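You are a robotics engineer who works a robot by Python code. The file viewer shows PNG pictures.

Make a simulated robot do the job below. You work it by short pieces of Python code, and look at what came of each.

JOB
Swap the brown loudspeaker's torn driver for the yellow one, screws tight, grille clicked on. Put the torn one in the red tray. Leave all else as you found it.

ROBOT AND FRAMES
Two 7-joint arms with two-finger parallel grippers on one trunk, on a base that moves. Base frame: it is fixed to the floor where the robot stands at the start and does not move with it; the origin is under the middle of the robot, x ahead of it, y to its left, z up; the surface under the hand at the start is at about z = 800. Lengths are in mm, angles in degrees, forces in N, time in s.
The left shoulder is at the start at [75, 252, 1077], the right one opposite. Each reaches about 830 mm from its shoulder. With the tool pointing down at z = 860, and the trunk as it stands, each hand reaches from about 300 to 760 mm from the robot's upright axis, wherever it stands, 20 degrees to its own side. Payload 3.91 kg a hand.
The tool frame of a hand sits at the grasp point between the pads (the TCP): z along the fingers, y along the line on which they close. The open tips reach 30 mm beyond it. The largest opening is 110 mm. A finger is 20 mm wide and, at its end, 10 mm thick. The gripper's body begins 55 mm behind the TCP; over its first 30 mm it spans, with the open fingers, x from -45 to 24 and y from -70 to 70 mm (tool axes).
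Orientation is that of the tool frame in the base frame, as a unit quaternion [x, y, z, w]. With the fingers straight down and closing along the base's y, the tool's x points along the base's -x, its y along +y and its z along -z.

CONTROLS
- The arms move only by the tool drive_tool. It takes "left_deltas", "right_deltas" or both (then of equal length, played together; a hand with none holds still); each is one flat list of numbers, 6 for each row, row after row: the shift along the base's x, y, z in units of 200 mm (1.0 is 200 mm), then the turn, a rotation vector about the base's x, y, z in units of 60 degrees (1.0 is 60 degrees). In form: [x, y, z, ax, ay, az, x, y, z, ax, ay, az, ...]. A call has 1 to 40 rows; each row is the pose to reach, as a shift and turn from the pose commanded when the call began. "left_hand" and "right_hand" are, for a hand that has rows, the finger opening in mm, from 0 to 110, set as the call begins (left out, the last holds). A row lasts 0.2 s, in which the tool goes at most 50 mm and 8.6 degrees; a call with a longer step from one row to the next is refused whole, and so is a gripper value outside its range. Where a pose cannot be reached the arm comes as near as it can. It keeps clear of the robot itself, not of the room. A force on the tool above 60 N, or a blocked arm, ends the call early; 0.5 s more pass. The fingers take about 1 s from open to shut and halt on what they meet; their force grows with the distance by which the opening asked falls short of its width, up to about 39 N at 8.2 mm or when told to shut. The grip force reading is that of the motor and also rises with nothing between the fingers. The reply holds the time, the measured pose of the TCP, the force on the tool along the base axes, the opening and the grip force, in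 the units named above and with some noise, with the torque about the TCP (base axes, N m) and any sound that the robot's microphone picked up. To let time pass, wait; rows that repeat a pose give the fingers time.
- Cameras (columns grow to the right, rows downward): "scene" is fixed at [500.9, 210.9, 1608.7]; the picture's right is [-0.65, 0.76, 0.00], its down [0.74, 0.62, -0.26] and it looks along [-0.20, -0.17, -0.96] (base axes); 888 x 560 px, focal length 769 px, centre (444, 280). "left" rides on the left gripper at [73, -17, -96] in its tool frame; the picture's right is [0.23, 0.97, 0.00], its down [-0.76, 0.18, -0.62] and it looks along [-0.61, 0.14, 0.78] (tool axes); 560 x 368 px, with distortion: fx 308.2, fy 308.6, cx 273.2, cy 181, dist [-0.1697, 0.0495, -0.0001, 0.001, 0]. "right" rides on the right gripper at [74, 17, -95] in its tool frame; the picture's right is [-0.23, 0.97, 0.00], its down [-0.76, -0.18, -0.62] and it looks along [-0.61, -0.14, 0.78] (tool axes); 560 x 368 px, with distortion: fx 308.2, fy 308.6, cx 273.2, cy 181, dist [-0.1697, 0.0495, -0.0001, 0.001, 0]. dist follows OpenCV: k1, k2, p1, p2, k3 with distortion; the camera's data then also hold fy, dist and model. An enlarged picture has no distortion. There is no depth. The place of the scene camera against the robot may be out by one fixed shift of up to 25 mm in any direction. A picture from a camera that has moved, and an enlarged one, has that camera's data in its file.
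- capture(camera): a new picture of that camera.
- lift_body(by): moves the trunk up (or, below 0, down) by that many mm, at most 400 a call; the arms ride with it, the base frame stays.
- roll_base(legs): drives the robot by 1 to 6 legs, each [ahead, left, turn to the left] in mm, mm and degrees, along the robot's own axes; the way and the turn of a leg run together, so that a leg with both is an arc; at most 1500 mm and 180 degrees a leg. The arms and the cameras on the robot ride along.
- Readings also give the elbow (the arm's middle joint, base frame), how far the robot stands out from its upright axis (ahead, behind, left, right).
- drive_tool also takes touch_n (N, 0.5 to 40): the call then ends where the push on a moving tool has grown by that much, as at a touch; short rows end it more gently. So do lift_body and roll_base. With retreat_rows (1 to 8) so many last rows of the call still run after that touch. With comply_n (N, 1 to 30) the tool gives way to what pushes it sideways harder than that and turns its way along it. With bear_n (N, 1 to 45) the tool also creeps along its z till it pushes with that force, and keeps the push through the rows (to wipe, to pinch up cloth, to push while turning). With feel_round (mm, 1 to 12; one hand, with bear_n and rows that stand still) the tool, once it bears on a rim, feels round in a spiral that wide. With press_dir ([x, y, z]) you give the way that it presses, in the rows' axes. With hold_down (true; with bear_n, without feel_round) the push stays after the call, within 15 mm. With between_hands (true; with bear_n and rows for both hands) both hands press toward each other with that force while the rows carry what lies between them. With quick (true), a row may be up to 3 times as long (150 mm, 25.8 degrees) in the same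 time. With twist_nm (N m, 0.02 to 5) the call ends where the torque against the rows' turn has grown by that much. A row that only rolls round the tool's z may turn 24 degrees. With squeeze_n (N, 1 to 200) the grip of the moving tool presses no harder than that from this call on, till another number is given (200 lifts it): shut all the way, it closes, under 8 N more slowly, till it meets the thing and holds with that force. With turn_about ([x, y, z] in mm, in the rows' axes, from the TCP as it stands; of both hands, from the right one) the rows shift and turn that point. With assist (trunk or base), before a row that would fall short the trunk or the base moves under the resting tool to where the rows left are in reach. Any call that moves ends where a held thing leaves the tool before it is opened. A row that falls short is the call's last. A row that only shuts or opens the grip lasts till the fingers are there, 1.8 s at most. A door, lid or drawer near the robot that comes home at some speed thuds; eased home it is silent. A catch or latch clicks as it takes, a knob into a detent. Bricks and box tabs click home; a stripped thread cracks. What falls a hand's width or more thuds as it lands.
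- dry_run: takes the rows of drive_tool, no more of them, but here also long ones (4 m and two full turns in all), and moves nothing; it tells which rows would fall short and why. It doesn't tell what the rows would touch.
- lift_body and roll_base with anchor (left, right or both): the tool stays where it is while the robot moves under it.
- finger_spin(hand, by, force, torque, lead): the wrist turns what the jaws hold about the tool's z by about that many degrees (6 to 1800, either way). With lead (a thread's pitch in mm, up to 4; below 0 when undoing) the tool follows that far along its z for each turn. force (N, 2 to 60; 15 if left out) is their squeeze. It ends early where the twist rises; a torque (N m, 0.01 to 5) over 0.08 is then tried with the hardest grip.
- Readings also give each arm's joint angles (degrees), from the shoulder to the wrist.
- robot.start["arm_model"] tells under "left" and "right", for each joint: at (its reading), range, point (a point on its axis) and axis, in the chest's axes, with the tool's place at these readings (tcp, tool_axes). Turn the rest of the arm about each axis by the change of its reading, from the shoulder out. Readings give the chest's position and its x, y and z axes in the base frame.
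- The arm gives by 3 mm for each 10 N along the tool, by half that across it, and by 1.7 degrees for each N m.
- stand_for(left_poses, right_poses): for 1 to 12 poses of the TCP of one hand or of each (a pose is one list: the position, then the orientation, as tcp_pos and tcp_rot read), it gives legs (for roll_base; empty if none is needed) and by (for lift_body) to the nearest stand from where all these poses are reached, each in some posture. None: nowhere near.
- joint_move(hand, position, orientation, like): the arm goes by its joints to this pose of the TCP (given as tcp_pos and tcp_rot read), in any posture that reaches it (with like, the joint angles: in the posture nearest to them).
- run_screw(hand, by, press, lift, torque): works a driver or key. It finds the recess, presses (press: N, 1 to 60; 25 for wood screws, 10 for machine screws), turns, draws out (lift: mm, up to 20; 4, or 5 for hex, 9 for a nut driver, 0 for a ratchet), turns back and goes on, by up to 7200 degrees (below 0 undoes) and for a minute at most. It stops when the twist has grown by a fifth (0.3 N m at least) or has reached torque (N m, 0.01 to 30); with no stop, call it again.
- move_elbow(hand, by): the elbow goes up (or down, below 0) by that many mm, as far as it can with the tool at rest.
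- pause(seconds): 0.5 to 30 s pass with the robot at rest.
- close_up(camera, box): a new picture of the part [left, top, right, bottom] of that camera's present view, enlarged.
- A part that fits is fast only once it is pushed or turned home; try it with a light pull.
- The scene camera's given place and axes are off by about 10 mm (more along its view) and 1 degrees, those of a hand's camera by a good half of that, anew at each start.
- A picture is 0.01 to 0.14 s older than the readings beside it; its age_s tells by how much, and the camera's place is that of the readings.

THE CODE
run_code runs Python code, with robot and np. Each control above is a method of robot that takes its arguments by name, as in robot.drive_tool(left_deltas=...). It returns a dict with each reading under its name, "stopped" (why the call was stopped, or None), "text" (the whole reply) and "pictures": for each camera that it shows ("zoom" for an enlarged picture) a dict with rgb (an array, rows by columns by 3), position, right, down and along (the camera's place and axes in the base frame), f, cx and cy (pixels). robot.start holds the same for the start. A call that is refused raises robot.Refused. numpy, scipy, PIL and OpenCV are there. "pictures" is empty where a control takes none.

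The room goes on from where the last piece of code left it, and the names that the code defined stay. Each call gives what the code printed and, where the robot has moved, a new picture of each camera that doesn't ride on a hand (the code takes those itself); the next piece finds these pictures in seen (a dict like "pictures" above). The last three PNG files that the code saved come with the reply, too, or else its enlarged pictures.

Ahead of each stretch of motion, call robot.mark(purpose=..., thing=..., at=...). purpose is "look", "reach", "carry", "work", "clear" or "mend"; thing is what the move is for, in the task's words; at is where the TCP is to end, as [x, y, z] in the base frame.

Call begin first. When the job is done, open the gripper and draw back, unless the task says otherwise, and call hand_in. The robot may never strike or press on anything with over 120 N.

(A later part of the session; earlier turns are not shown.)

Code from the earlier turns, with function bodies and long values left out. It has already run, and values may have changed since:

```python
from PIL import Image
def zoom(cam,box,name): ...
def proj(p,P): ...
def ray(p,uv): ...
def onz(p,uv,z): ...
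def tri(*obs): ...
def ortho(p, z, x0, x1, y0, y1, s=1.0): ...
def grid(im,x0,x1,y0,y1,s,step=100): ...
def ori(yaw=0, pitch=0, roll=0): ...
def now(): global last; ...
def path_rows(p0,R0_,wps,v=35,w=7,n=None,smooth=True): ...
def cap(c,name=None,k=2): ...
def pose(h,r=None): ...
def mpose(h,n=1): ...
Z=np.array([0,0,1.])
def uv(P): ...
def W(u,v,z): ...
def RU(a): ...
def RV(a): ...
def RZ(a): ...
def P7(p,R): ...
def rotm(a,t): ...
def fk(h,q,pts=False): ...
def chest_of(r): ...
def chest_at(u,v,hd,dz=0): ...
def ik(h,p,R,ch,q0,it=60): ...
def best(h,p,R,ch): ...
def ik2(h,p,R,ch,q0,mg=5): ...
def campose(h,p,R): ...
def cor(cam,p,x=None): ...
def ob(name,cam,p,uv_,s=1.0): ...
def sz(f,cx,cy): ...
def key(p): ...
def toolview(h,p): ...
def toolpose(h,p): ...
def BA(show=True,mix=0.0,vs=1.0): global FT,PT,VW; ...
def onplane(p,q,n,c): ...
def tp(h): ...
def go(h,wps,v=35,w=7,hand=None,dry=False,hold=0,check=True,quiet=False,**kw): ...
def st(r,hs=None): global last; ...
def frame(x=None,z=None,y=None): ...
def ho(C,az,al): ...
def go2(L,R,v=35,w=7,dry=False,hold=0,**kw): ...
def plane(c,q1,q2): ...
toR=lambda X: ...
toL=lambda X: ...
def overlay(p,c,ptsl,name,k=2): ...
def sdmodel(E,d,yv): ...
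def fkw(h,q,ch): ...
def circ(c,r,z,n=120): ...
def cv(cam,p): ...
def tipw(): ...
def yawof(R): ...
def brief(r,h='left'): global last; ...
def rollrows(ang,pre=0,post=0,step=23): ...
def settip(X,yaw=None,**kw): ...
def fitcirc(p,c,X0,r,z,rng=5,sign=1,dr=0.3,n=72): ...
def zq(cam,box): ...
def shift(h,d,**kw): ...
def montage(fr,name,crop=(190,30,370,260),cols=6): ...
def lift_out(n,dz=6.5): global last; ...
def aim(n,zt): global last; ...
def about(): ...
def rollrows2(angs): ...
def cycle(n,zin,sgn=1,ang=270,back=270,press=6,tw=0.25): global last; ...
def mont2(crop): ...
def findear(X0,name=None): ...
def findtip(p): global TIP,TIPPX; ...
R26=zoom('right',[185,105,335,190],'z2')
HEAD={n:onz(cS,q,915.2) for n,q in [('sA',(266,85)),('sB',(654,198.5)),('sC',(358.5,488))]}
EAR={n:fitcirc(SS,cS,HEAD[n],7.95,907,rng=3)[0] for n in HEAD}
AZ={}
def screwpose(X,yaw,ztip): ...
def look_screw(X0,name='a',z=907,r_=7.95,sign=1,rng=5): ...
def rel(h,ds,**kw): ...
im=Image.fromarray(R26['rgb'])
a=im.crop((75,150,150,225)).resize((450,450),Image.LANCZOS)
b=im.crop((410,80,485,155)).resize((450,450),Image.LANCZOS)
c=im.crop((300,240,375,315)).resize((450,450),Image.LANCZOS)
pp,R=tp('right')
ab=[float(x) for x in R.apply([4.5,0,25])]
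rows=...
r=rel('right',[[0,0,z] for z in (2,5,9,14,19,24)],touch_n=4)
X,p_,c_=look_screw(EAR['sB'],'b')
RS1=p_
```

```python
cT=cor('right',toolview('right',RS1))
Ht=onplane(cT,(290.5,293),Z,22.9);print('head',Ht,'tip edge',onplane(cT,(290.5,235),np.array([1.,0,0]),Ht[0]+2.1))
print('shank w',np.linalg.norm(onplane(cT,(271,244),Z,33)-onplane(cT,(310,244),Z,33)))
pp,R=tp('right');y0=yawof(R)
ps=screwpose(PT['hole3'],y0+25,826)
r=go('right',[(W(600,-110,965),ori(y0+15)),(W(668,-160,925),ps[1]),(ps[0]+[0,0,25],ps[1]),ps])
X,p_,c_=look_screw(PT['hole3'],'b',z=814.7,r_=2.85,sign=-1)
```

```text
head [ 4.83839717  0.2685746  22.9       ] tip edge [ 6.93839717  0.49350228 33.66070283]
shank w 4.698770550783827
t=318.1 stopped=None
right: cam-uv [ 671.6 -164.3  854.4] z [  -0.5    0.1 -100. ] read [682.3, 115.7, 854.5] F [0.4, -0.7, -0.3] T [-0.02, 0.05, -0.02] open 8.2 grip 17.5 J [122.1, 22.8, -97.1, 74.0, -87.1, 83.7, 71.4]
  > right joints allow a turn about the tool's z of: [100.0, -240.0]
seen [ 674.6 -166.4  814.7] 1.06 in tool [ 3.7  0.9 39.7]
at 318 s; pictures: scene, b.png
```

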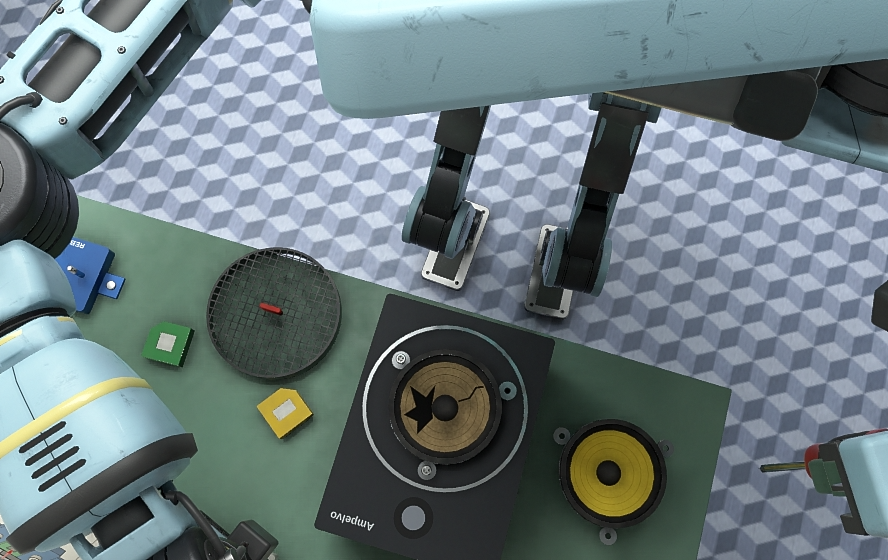

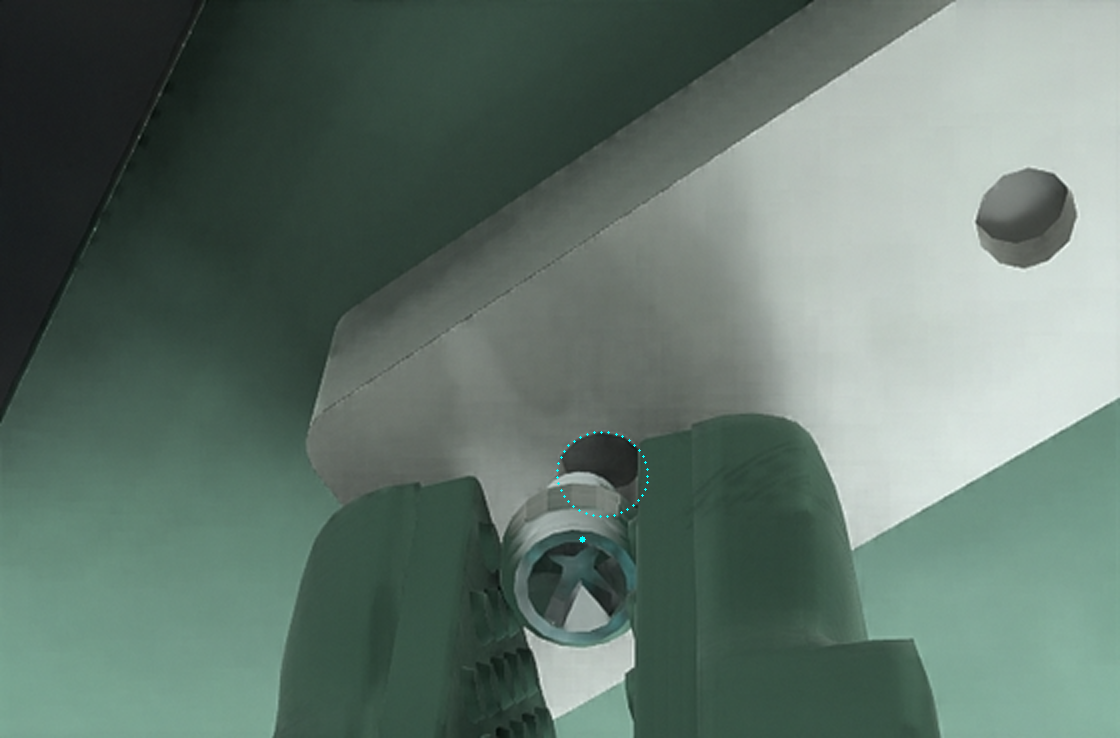

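```python
X2,s=fitcirc(p_,c_,PT['hole2'],2.95,814.7,sign=-1);dd=np.linalg.norm(X2-X);print(dd)
o=c_['position'];Xs=o+(X-o)*30/dd;pp,R=toolpose('right',p_);print(R.inv().apply(Xs-pp))
SCR=np.array([4.7,0.35,34.0])
Xm=(X+Xs)/2
d=Xm-(pp+R.apply(SCR));print(d);dz=d[2];d[2]=0
r=rel('right',[d+[0,0,dz+2.5]])
X,p_,c_=look_screw(PT['hole3'],'b',z=Xm[2],r_=2.9,sign=-1,rng=3)
X2b,s=fitcirc(p_,c_,PT['hole2'],2.95,Xm[2],sign=-1)
```

```text
29.943590484990118
[ 3.55070853  0.86964597 39.93429035]
[-1.09339121 -0.59642924 -5.7950729 ]
t=318.6 stopped=None
right: cam-uv [ 671.9 -165.5  852. ] z [  -0.3    0.1 -100. ] read [680.9, 114.6, 852.5] F [-0.3, -0.1, -0.1] T [-0.01, -0.01, -0.01] open 8.1 grip 17.0 J [121.9, 23.0, -97.2, 74.4, -87.4, 83.4, 71.7]
  > right joints allow a turn about the tool's z of: [100.0, -240.0]
seen [ 675.8 -167.8  814.6] 0.8 in tool [ 4.6  0.9 37.5]
at 319 s; pictures: scene, b.png
```

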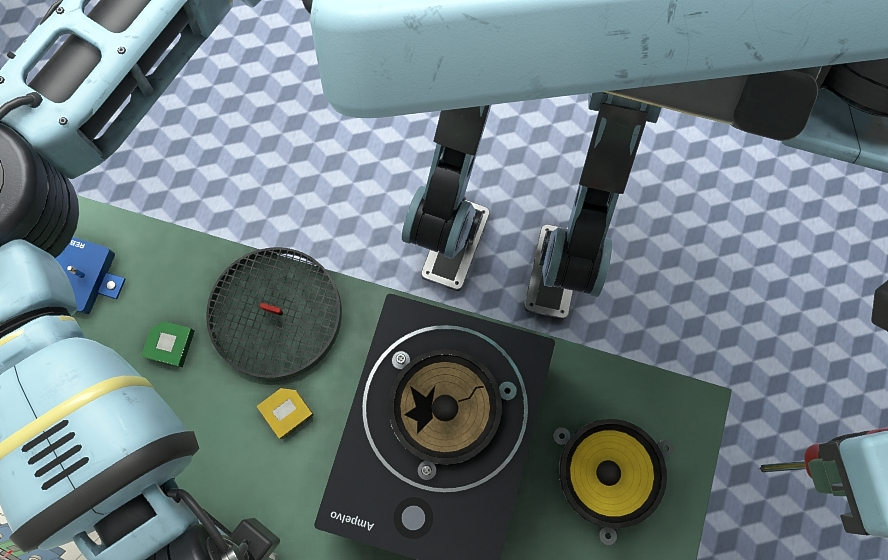

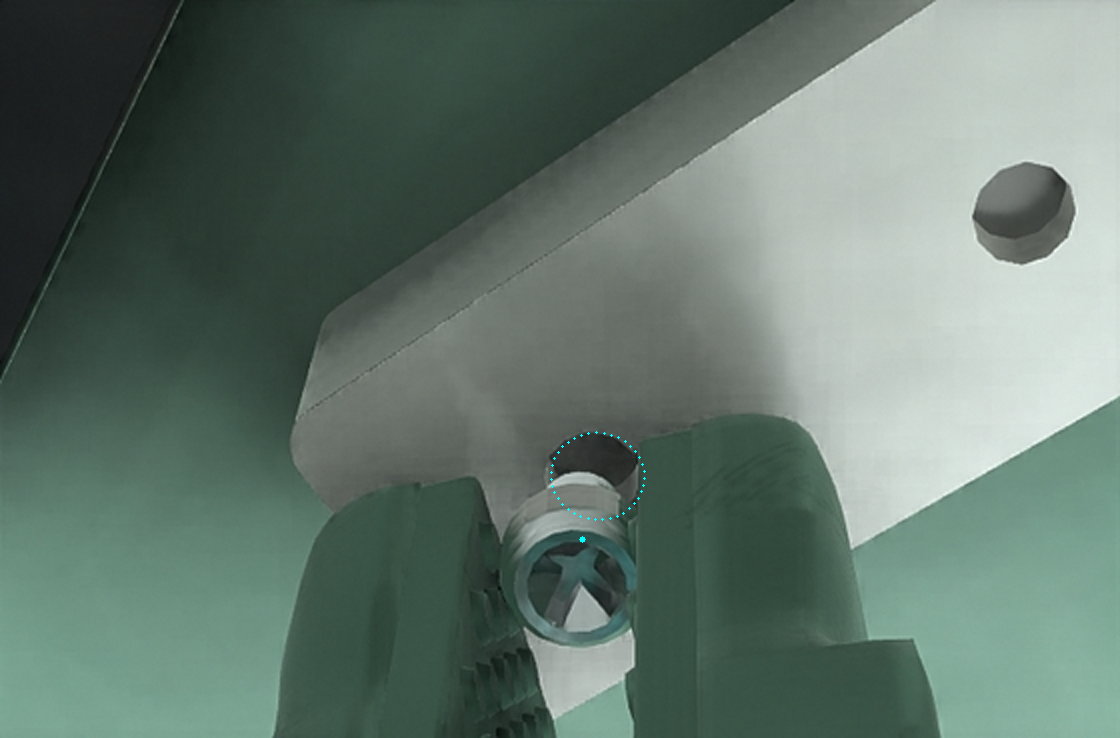

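```python
d=R.apply([0,0.2,0]);d[2]=0
r=rel('right',[d+[0,0,-z] for z in (1.2,2.4,3.4,4.4,5.4,6.4,7.4,8.4,9.4)],touch_n=2)
X,p_,c_=look_screw(PT['hole2'],'b',z=814.7,r_=3.1,sign=-1,rng=3)
```

```text
t=320.7 stopped=stopped in row 8 (right hand): the force on the tool changed by as much as was asked; the commanded pose now lies on the row's line, as far along as the tool got
right: cam-uv [ 669.8 -166.   845.6] z [  -0.3    0.2 -100. ] read [681.8, 114.5, 846.4] F [-0.5, -0.4, -0.4] T [0.01, 0.0, -0.03] open 8.1 grip 17.6 J [121.4, 23.0, -97.4, 74.4, -87.7, 82.9, 71.7]
  > right joints allow a turn about the tool's z of: [100.0, -240.0]
seen [ 674.1 -197.4  814.7] 3.26 in tool [15.1 28.  30.8]
at 321 s; pictures: scene, b.png
```

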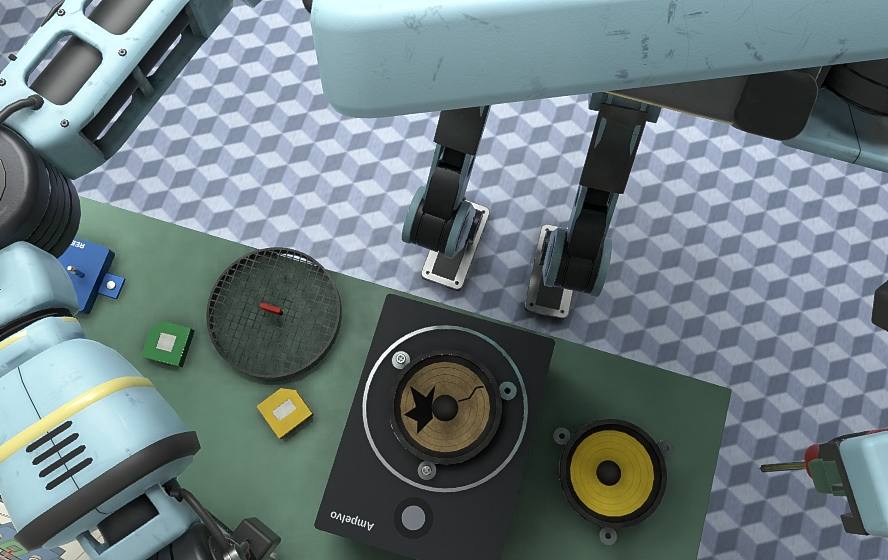

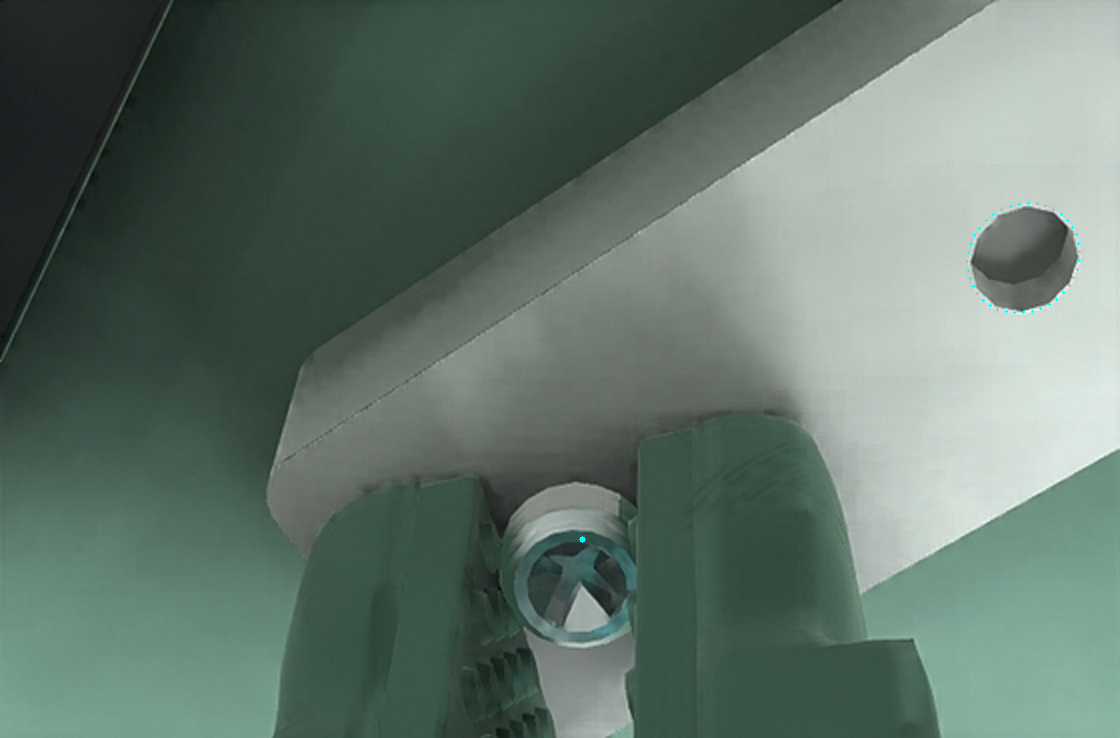

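```python
RACK={'hole3':tp('right')}
robot.mark(purpose='clear',thing='near left screw',at=(RACK['hole3'][0]+[0,0,25]).tolist())
r=robot.drive_tool(right_deltas=[0]*6,right_hand=18);last=r
r=rel('right',[[0,0,8],[0,0,25]])
X,p_,c_=look_screw(PT['hole2'],'a',z=814.7,r_=3.0,sign=-1,rng=3)
pp,R=tp('right');y0=yawof(R)
ps=screwpose(HEAD['sA'],AZ['sA'],921)
robot.mark(purpose='reach',thing='near right screw',at=(ps[0]-[0,0,13]).tolist())
r=go('right',[(W(665,-165,950),ori(y0+20)),(W(620,-150,975),ori(y0+45)),(ps[0]+[0,0,15],ps[1]),ps],w=8)
X,p_,c_=look_screw(EAR['sA'],'b')
```

```text
t=322.0 stopped=None
right: cam-uv [ 670.4 -167.   870.7] z [  -0.4    0.1 -100. ] read [681.2, 113.8, 872.2] F [-0.7, 0.4, 0.1] T [0.0, 0.0, 0.02] open 17.9 grip 0.0 J [123.4, 23.5, -96.3, 75.2, -86.5, 85.3, 72.0]
  > right joints allow a turn about the tool's z of: [100.0, -240.0]
seen [ 675.4 -198.4  814.7] 3.73 in tool [15.9 27.5 55.9]
t=325.0 stopped=None
right: cam-uv [458.2 -86.7 951.4] z [   0.6    0.1 -100. ] read [455.2, 102.6, 951.8] F [-0.4, -0.1, 0.7] T [-0.01, 0.01, 0.0] open 17.9 grip 0.1 J [130.1, 24.9, -87.0, 118.8, -80.1, 91.9, 33.3]
  > right joints allow a turn about the tool's z of: [140.0, -200.0]
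seen [461.4 -85.2 907. ] 2.23 in tool [ 2.8  1.9 44.5]
at 325 s; pictures: scene, a.png, b.png
```

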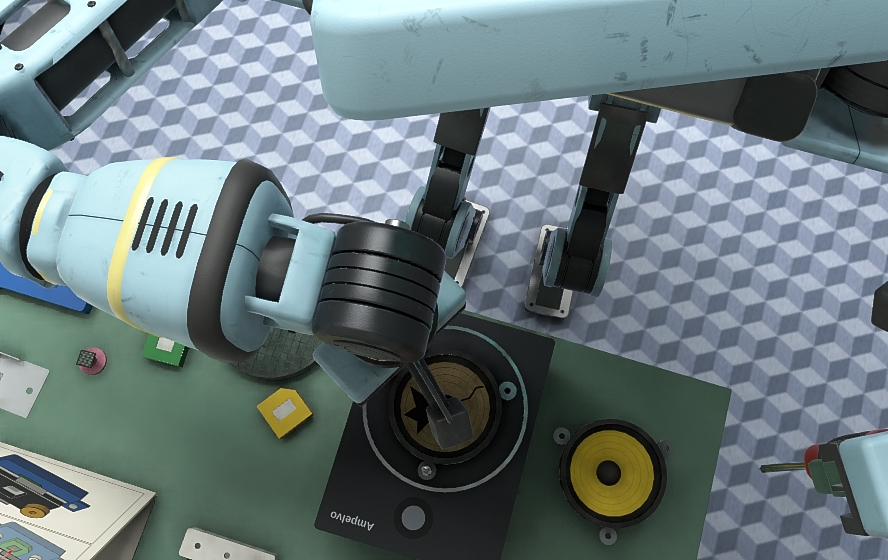

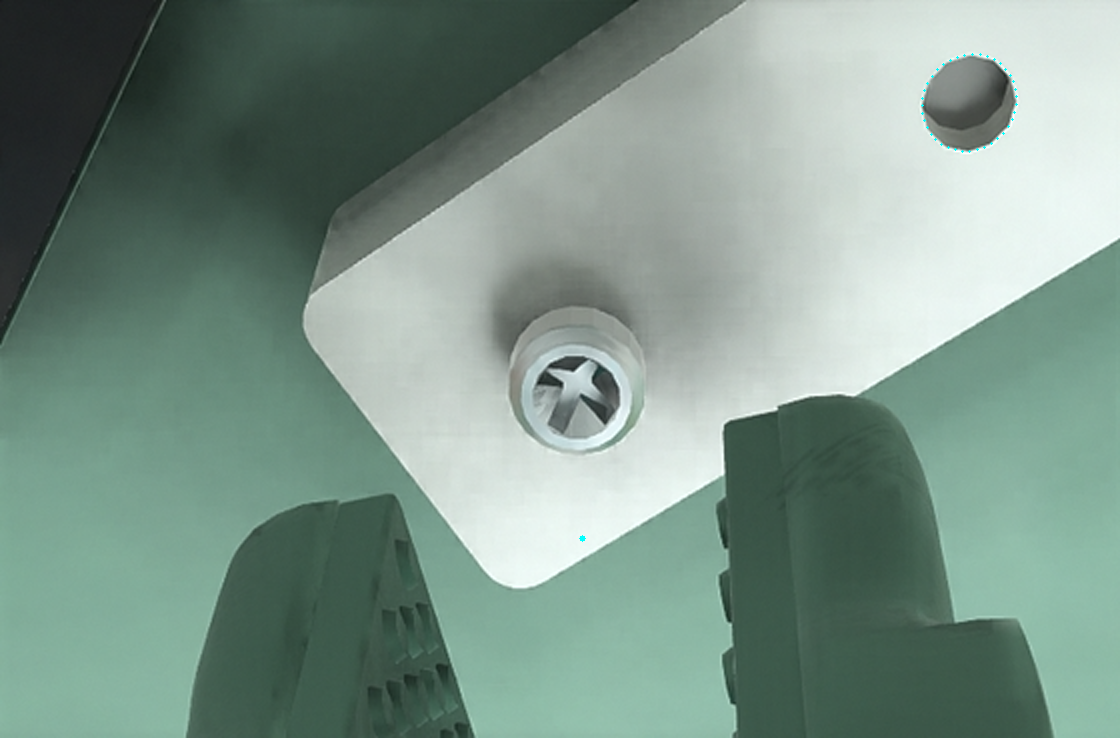

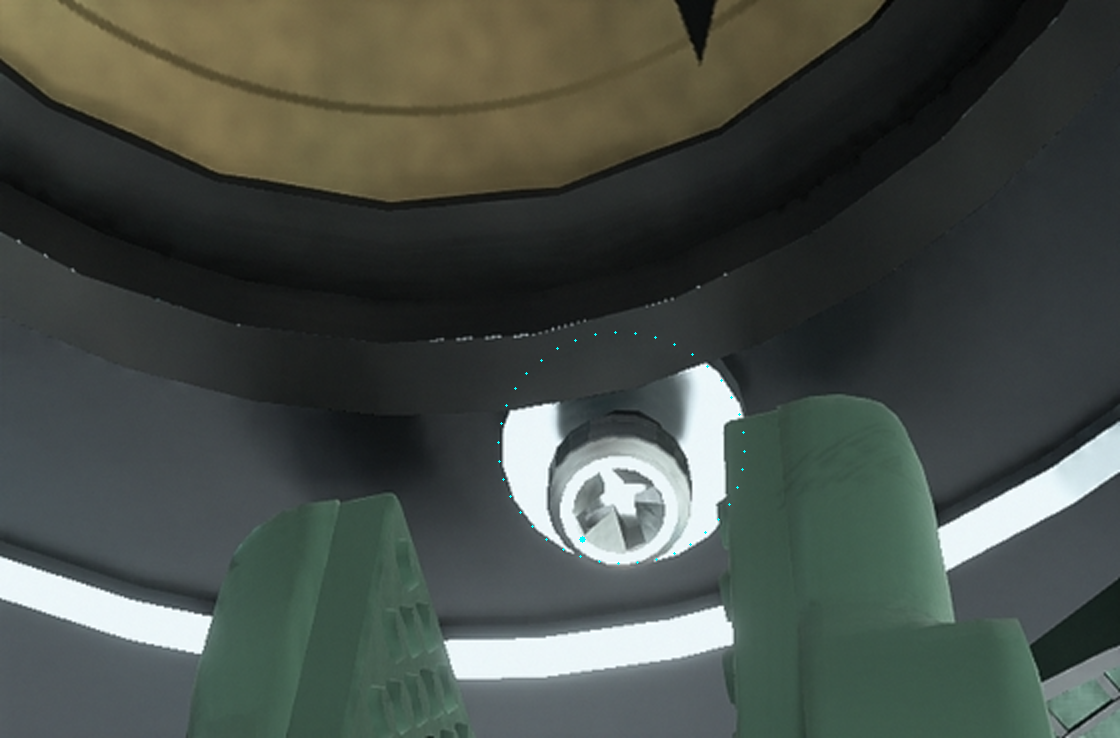

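```python
def down_on(n,X):
    pp,R=tp('right');d=X-(pp+R.apply([4.5,0,31.0]));dz=d[2];d[2]=0
    r=rel('right',[d+[0,0,dz*f] for f in (.25,.55,.8,1)],touch_n=2.5)
    X,p_,c_=look_screw(EAR[n],'a');pp,R=tp('right');t=R.inv().apply(X-pp)
    if abs(t[1])>0.8 or abs(t[0]-4.6)>1.0 or not 30.4<t[2]<32:
        r=rel('right',[X-(pp+R.apply([4.5,0,31.0]))]);X,p_,c_=look_screw(EAR[n],'a')
    return X
def pull_out(n,name):
    global last
    r=robot.drive_tool(right_deltas=[0]*6,right_hand=0,squeeze_n=15);st(r,'right')
    assert 6<r['right_opening']<11
    pp,R=tp('right');ab=[float(x) for x in R.apply([4.6,0,25])]
    robot.mark(purpose='work',thing=name,at=(pp+[0,0,25]).tolist())
    rows=[]
    for z,a_ in [(0.8,2),(1.2,6),(1.5,10),(1.8,14),(2,14)]: rows+=[0,0,z/200,0,0,a_/60]
    r=robot.drive_tool(right_deltas=rows,turn_about=ab);st(r,'right')
    if r['right_ft_force'][2]>-3:
        r=rel('right',[[0,0,z] for z in (2,5,9,14,19,24)],touch_n=4)
    return look_screw(EAR[n],'b')
X=down_on('sA',X)
X,p_,c_=pull_out('sA','near right screw')
```

```text
t=326.2 stopped=None
right: cam-uv [460.7 -89.7 937.4] z [   0.5    0.3 -100. ] read [457.8, 101.2, 938.3] F [1.4, 0.3, 0.5] T [-0.03, 0.0, -0.01] open 17.9 grip 0.0 J [129.2, 25.5, -88.9, 119.1, -81.8, 90.3, 32.8]
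  > right joints allow a turn about the tool's z of: [140.0, -200.0]
seen [461.2 -85.7 907. ] 2.72 in tool [ 3.6 -1.5 30.4]
t=326.6 stopped=None
right: cam-uv [457.3 -90.2 937.6] z [   0.5    0.3 -100. ] read [454.9, 99.9, 938.6] F [-0.4, 0.2, -0.5] T [0.02, -0.01, -0.01] open 17.9 grip 0.0 J [129.3, 25.6, -88.8, 119.5, -81.7, 90.3, 33.1]
  > right joints allow a turn about the tool's z of: [140.0, -200.0]
seen [459.7 -85.7 907. ] 2.77 in tool [ 5.  -0.2 30.7]
t=327.6 stopped=None
right: cam-uv [457.4 -90.2 937.6] z [   0.5    0.3 -100. ] read [455.0, 99.9, 938.7] F [0.8, 0.4, 0.1] T [0.0, 0.01, 0.0] open 8.2 grip 15.9 J [129.3, 25.6, -88.8, 119.5, -81.7, 90.3, 33.1]
  > right joints allow a turn about the tool's z of: [140.0, -200.0]
t=328.8 stopped=None
right: cam-uv [459.  -90.2 939.8] z [   0.4    0.2 -100. ] read [456.1, 99.4, 941.3] F [0.8, -1.3, -0.8] T [-0.01, -0.02, -0.01] open 8.2 grip 16.0 J [128.6, 25.6, -87.8, 119.3, -81.8, 91.3, 19.2]
  > right joints allow a turn about the tool's z of: [170.0, -190.0]
t=330.4 stopped=None
right: cam-uv [458.9 -89.9 963.4] z [   0.2    0.4 -100. ] read [458.2, 99.6, 964.1] F [0.5, -0.7, -0.3] T [0.01, 0.0, -0.04] open 8.2 grip 15.7 J [130.6, 25.4, -85.6, 118.3, -78.8, 93.2, 19.0]
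  > right joints allow a turn about the tool's z of: [170.0, -190.0]
seen [460.7 -85.5 907. ] 2.62 in tool [ 4.4  0.4 56.4]
at 330 s; pictures: scene, a.png, b.png
```

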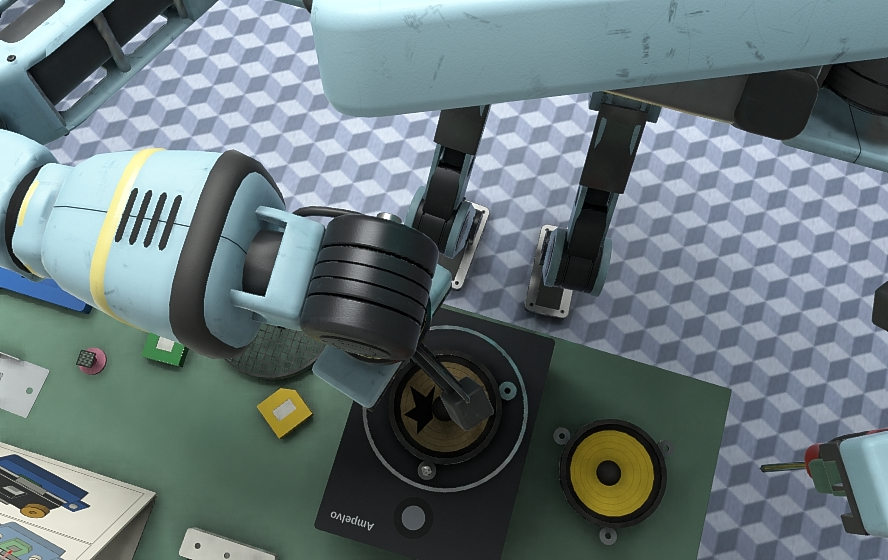

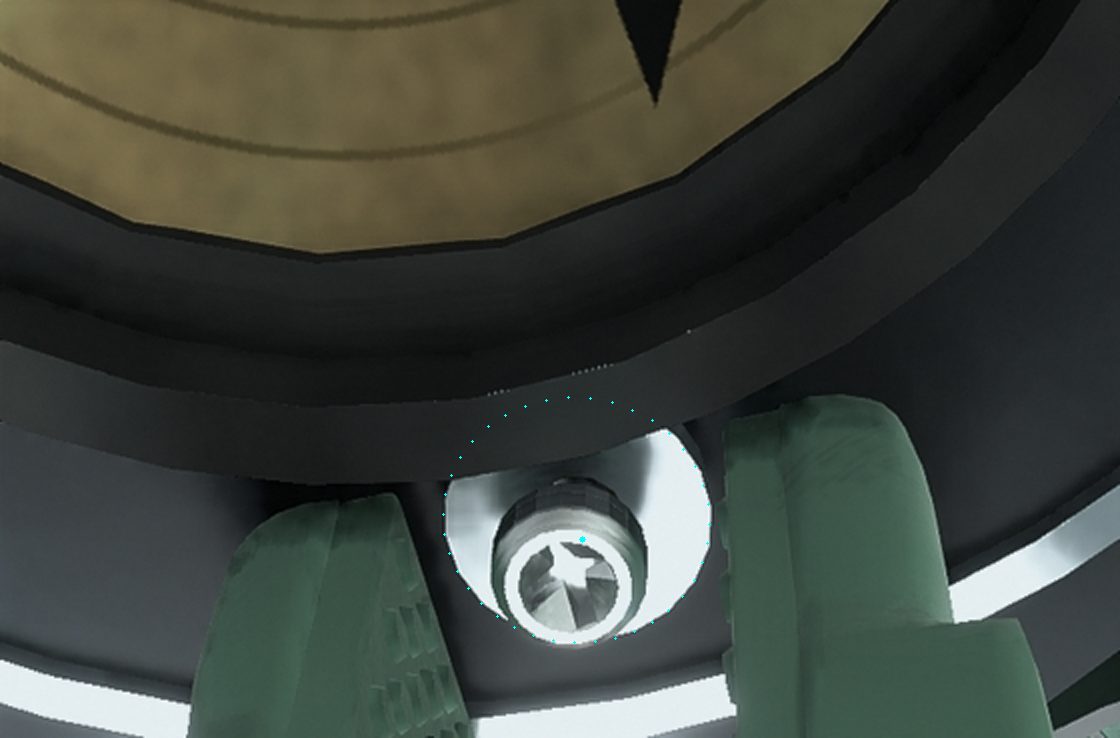

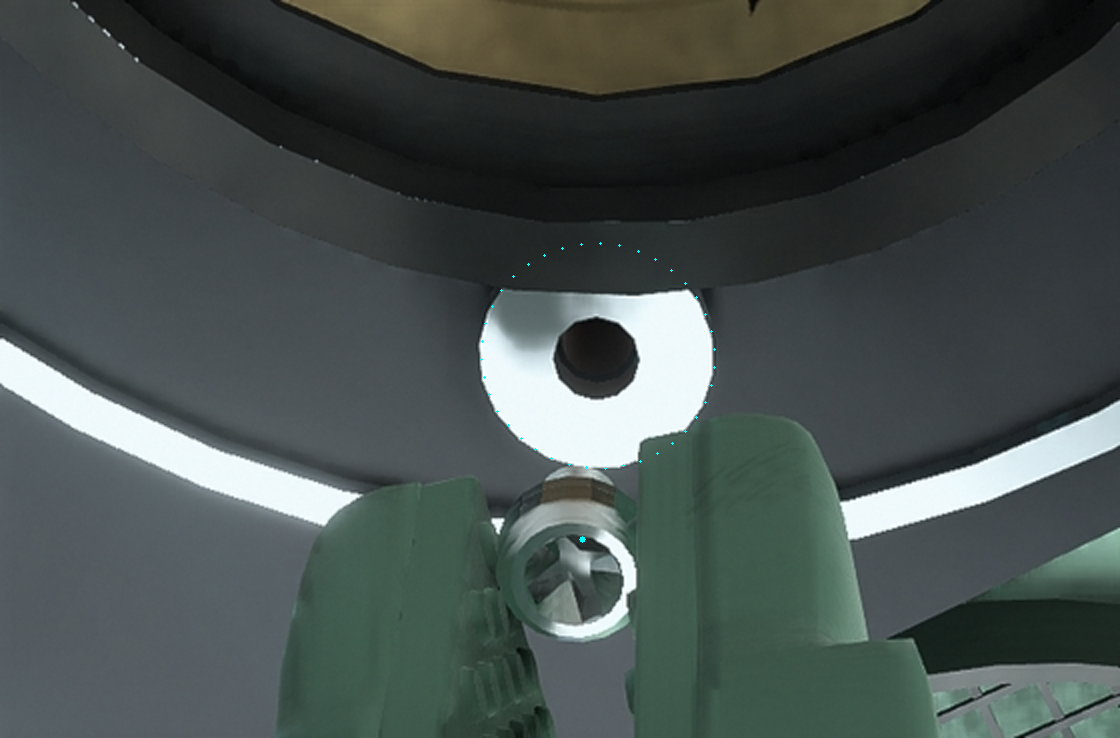

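```python
SCR=np.array([5.0,0.25,34.0])
pp,R=tp('right');y0=yawof(R)
ps=screwpose(PT['hole1'],y0,828)
robot.mark(purpose='carry',thing='near right screw',at=(ps[0]-[0,0,12]).tolist())
r=go('right',[(W(560,-175,962),ps[1]),(W(655,-220,915),None),(ps[0]+[0,0,20],ps[1]),ps])
def align_hole(X0,z,r_=3.0,sign=-1,tol=0.45):
    for k,h in enumerate([3.0,2.0,1.5,1.5]):
        X,p_,c_=look_screw(X0,'a' if k==0 else 'b',z=z,r_=r_,sign=sign,rng=4)
        pp,R=toolpose('right',p_);d=X-(pp+R.apply(SCR));print('   off',uv(d))
        if k>0 and np.linalg.norm(d[:2])<tol+0.25: return d
        if k==3: return d
        g=1.0 if k==0 else 0.7
        rel('right',[[g*d[0],g*d[1],min(0,d[2]+h)]])
d=align_hole(PT['hole1'],814.7)
```

```text
t=332.9 stopped=None
right: cam-uv [ 674.3 -231.2  857.9] z [   0.2   -0.5 -100. ] read [710.6, 55.3, 859.2] F [0.3, 0.1, -0.3] T [-0.01, 0.01, 0.0] open 8.2 grip 16.5 J [119.8, 31.4, -92.4, 77.3, -90.9, 86.8, -28.6]
  > right joints allow a turn about the tool's z of: [200.0, -140.0]
seen [ 675.3 -226.8  814.7] 2.07 in tool [ 4.7 -0.4 43.2]
   off [-0.7 -0.1 -9.2]
t=333.6 stopped=None
right: cam-uv [ 673.2 -229.8  852.8] z [   0.4   -0.5 -100. ] read [708.9, 55.5, 853.4] F [-0.3, 0.0, 0.1] T [0.04, 0.02, 0.02] open 8.2 grip 16.2 J [119.2, 31.5, -92.5, 77.5, -91.3, 86.2, -28.4]
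  > right joints allow a turn about the tool's z of: [200.0, -140.0]
seen [ 674.6 -225.9  814.7] 1.34 in tool [ 4.3  0.1 38.1]
   off [-0.3 -0.7 -4.1]
t=334.1 stopped=None
right: cam-uv [ 673.6 -231.2  850.5] z [   0.4   -0.6 -100. ] read [709.9, 55.0, 850.2] F [0.7, 0.5, 0.4] T [0.0, -0.01, -0.05] open 8.2 grip 16.0 J [119.0, 31.4, -92.6, 77.3, -91.4, 86.0, -28.5]
  > right joints allow a turn about the tool's z of: [200.0, -140.0]
seen [ 675.1 -227.   814.7] 1.06 in tool [ 4.5  0.1 35.7]
   off [-0.3 -0.4 -1.7]
at 334 s; pictures: scene, a.png, b.png
```

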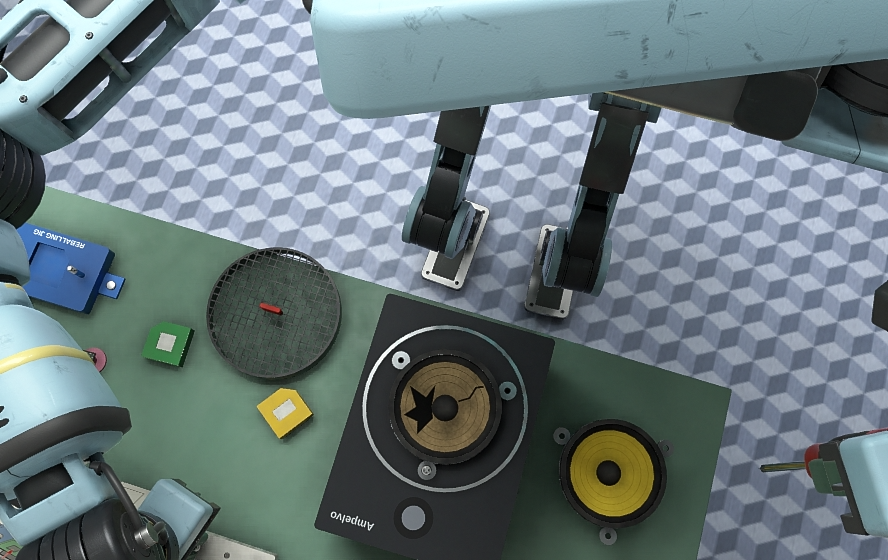

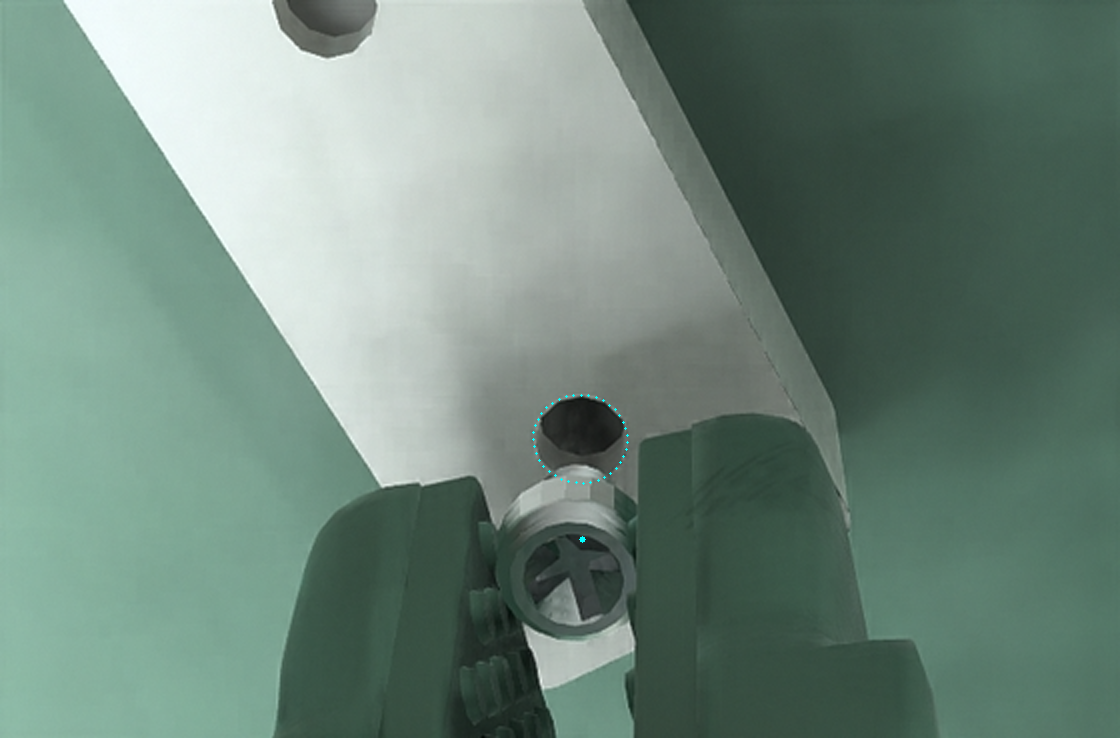

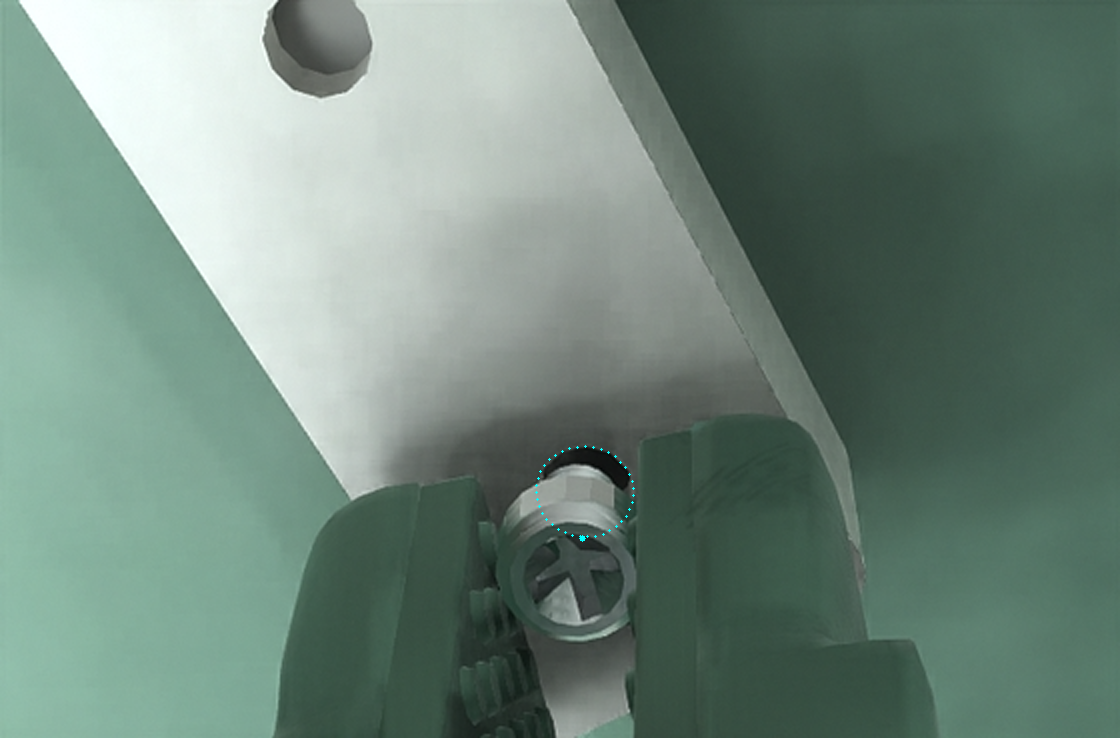

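```python
def insert(d,z):
    dd=np.r_[0.6*d[:2],0]
    r=rel('right',[dd+[0,0,-k] for k in np.arange(1,-d[2]+6.5,1.0)],touch_n=2)
    pp,R=tp('right');h=pp[2]-30-z;print('fingertips above surface',round(h,1));return h
h=insert(d,814.7)
X,p_,c_=look_screw(PT['hole2'],'a',z=814.7,r_=3.0,sign=-1,rng=3)
if h<2:
    RACK['hole1']=tp('right')
    robot.mark(purpose='clear',thing='near right screw',at=(RACK['hole1'][0]+[0,0,25]).tolist())
    r=robot.drive_tool(right_deltas=[0]*6,right_hand=18);last=r
    r=rel('right',[[0,0,8],[0,0,25]])
    X,p_,c_=look_screw(PT['hole2'],'a',z=814.7,r_=3.0,sign=-1,rng=3)
    ps=screwpose(HEAD['sC'],AZ['sC']-10,921)
    robot.mark(purpose='reach',thing='far screw',at=(ps[0]-[0,0,13]).tolist())
    r=go('right',[(W(660,-205,945),ori(y0+20)),(W(620,-150,972),ori(y0+50)),(ps[0]+[0,0,15],ps[1]),ps],w=8)
    X,p_,c_=look_screw(EAR['sC'],'b')
```

```text
t=336.2 stopped=stopped in row 8 (right hand): the force on the tool changed by as much as was asked; the commanded pose now lies on the row's line, as far along as the tool got
right: cam-uv [ 674.7 -232.3  846.5] z [   0.3   -0.6 -100. ] read [710.0, 54.5, 845.2] F [-0.7, -0.6, 1.0] T [0.01, -0.02, 0.01] open 8.2 grip 16.1 J [118.6, 31.4, -92.7, 77.1, -91.7, 85.6, -28.7]
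  > right joints allow a turn about the tool's z of: [200.0, -140.0]
fingertips above surface 1.8
seen [ 675.6 -197.3  814.7] 3.3 in tool [34.2 -8.6 31.6]
t=337.6 stopped=None
right: cam-uv [ 674.4 -232.9  870.4] z [   0.3   -0.7 -100. ] read [711.2, 54.1, 872.2] F [0.3, 0.1, 0.7] T [-0.04, -0.02, 0.01] open 18.2 grip 0.0 J [120.6, 31.7, -91.6, 77.6, -90.5, 88.1, -28.5]
  > right joints allow a turn about the tool's z of: [200.0, -140.0]
seen [ 677.  -200.6  814.7] 0.01 in tool [32.1 -6.4 55.5]
t=340.8 stopped=None
right: cam-uv [547.8 -33.3 951.5] z [  -0.1   -0.1 -100. ] read [518.6, 188.0, 951.5] F [0.4, -0.4, 0.4] T [0.01, 0.01, -0.04] open 18.2 grip 0.0 J [126.1, 13.5, -85.1, 93.2, -84.9, 95.8, -90.7]
  > right joints allow a turn about the tool's z of: [290.0, -80.0]
seen [544.1 -33.7 907. ] 2.84 in tool [ 3.6 -0.9 44.5]
at 341 s; pictures: scene, a.png, b.png
```

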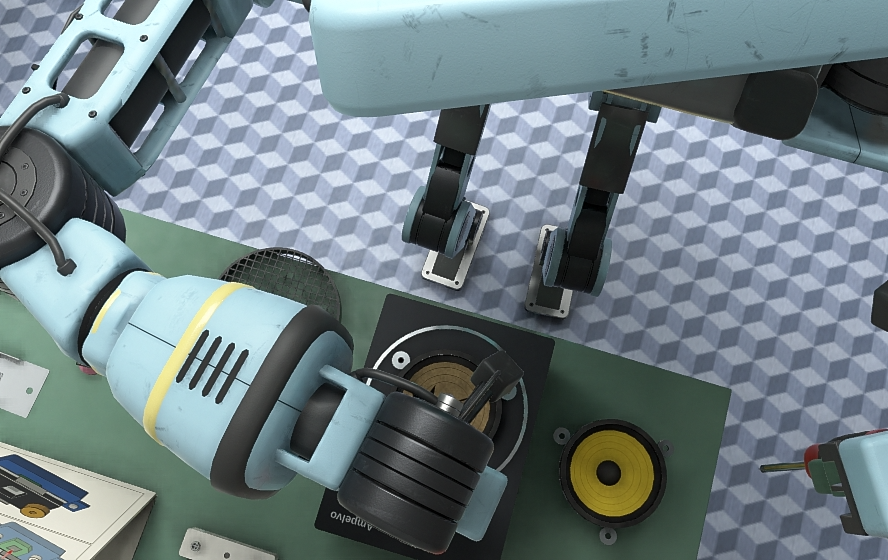

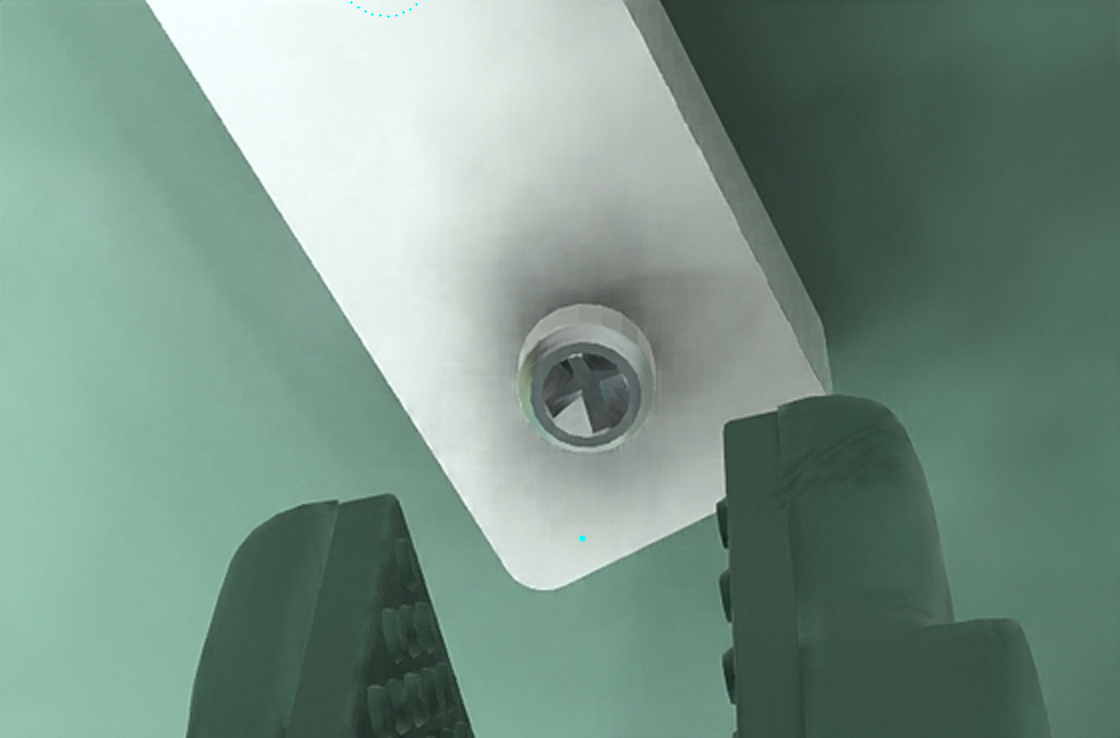

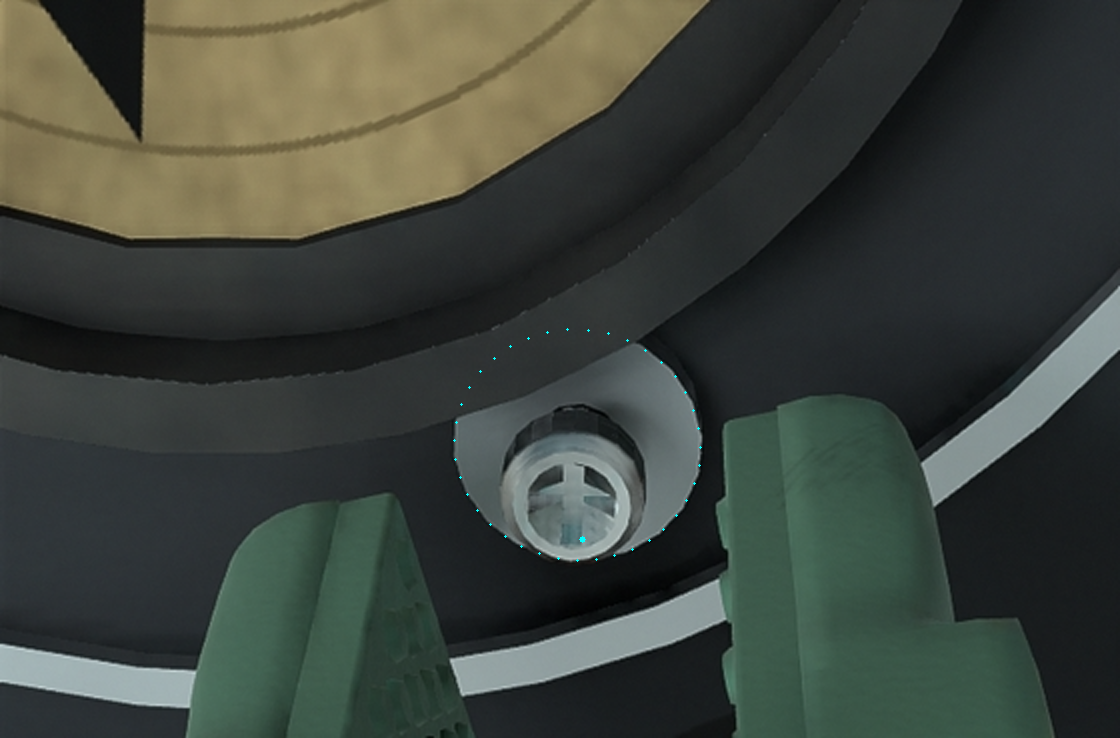

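```python
X=down_on('sC',X)
X,p_,c_=pull_out('sC','far screw')
```

```text
t=341.9 stopped=None
right: cam-uv [549.1 -34.8 937.7] z [  -0.5    0.2 -100. ] read [519.1, 186.2, 938.0] F [-0.1, 0.3, -0.5] T [-0.05, 0.0, -0.02] open 18.2 grip 0.0 J [124.9, 13.8, -85.8, 93.7, -86.1, 94.7, -90.6]
  > right joints allow a turn about the tool's z of: [260.0, -80.0]
seen [544.6 -34.2 907. ] 2.79 in tool [ 4.4 -0.2 30.7]
t=342.9 stopped=None
right: cam-uv [549.3 -34.8 937.7] z [  -0.5    0.2 -100. ] read [519.2, 186.2, 938.1] F [0.5, 0.1, -0.2] T [-0.02, 0.0, 0.01] open 8.2 grip 15.7 J [124.9, 13.8, -85.8, 93.7, -86.1, 94.7, -90.6]
  > right joints allow a turn about the tool's z of: [260.0, -80.0]
t=344.1 stopped=None
right: cam-uv [548.7 -34.2 939.8] z [  -0.1    0.1 -100. ] read [518.0, 187.7, 940.2] F [1.3, -0.8, -0.4] T [0.0, -0.04, 0.0] open 8.1 grip 15.5 J [124.7, 13.6, -85.3, 93.5, -86.3, 95.3, -104.8]
  > right joints allow a turn about the tool's z of: [280.0, -60.0]
t=345.6 stopped=None
right: cam-uv [549.5 -34.4 964.8] z [  -0.1    0.1 -100. ] read [518.5, 186.3, 964.6] F [0.1, 0.2, 0.2] T [0.02, -0.04, 0.01] open 8.1 grip 15.9 J [126.7, 13.3, -83.6, 92.7, -84.3, 97.3, -104.9]
  > right joints allow a turn about the tool's z of: [280.0, -60.0]
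seen [545.8 -35.1 907. ] 2.59 in tool [ 3.6 -0.5 57.8]
at 346 s; pictures: scene, a.png, b.png
```

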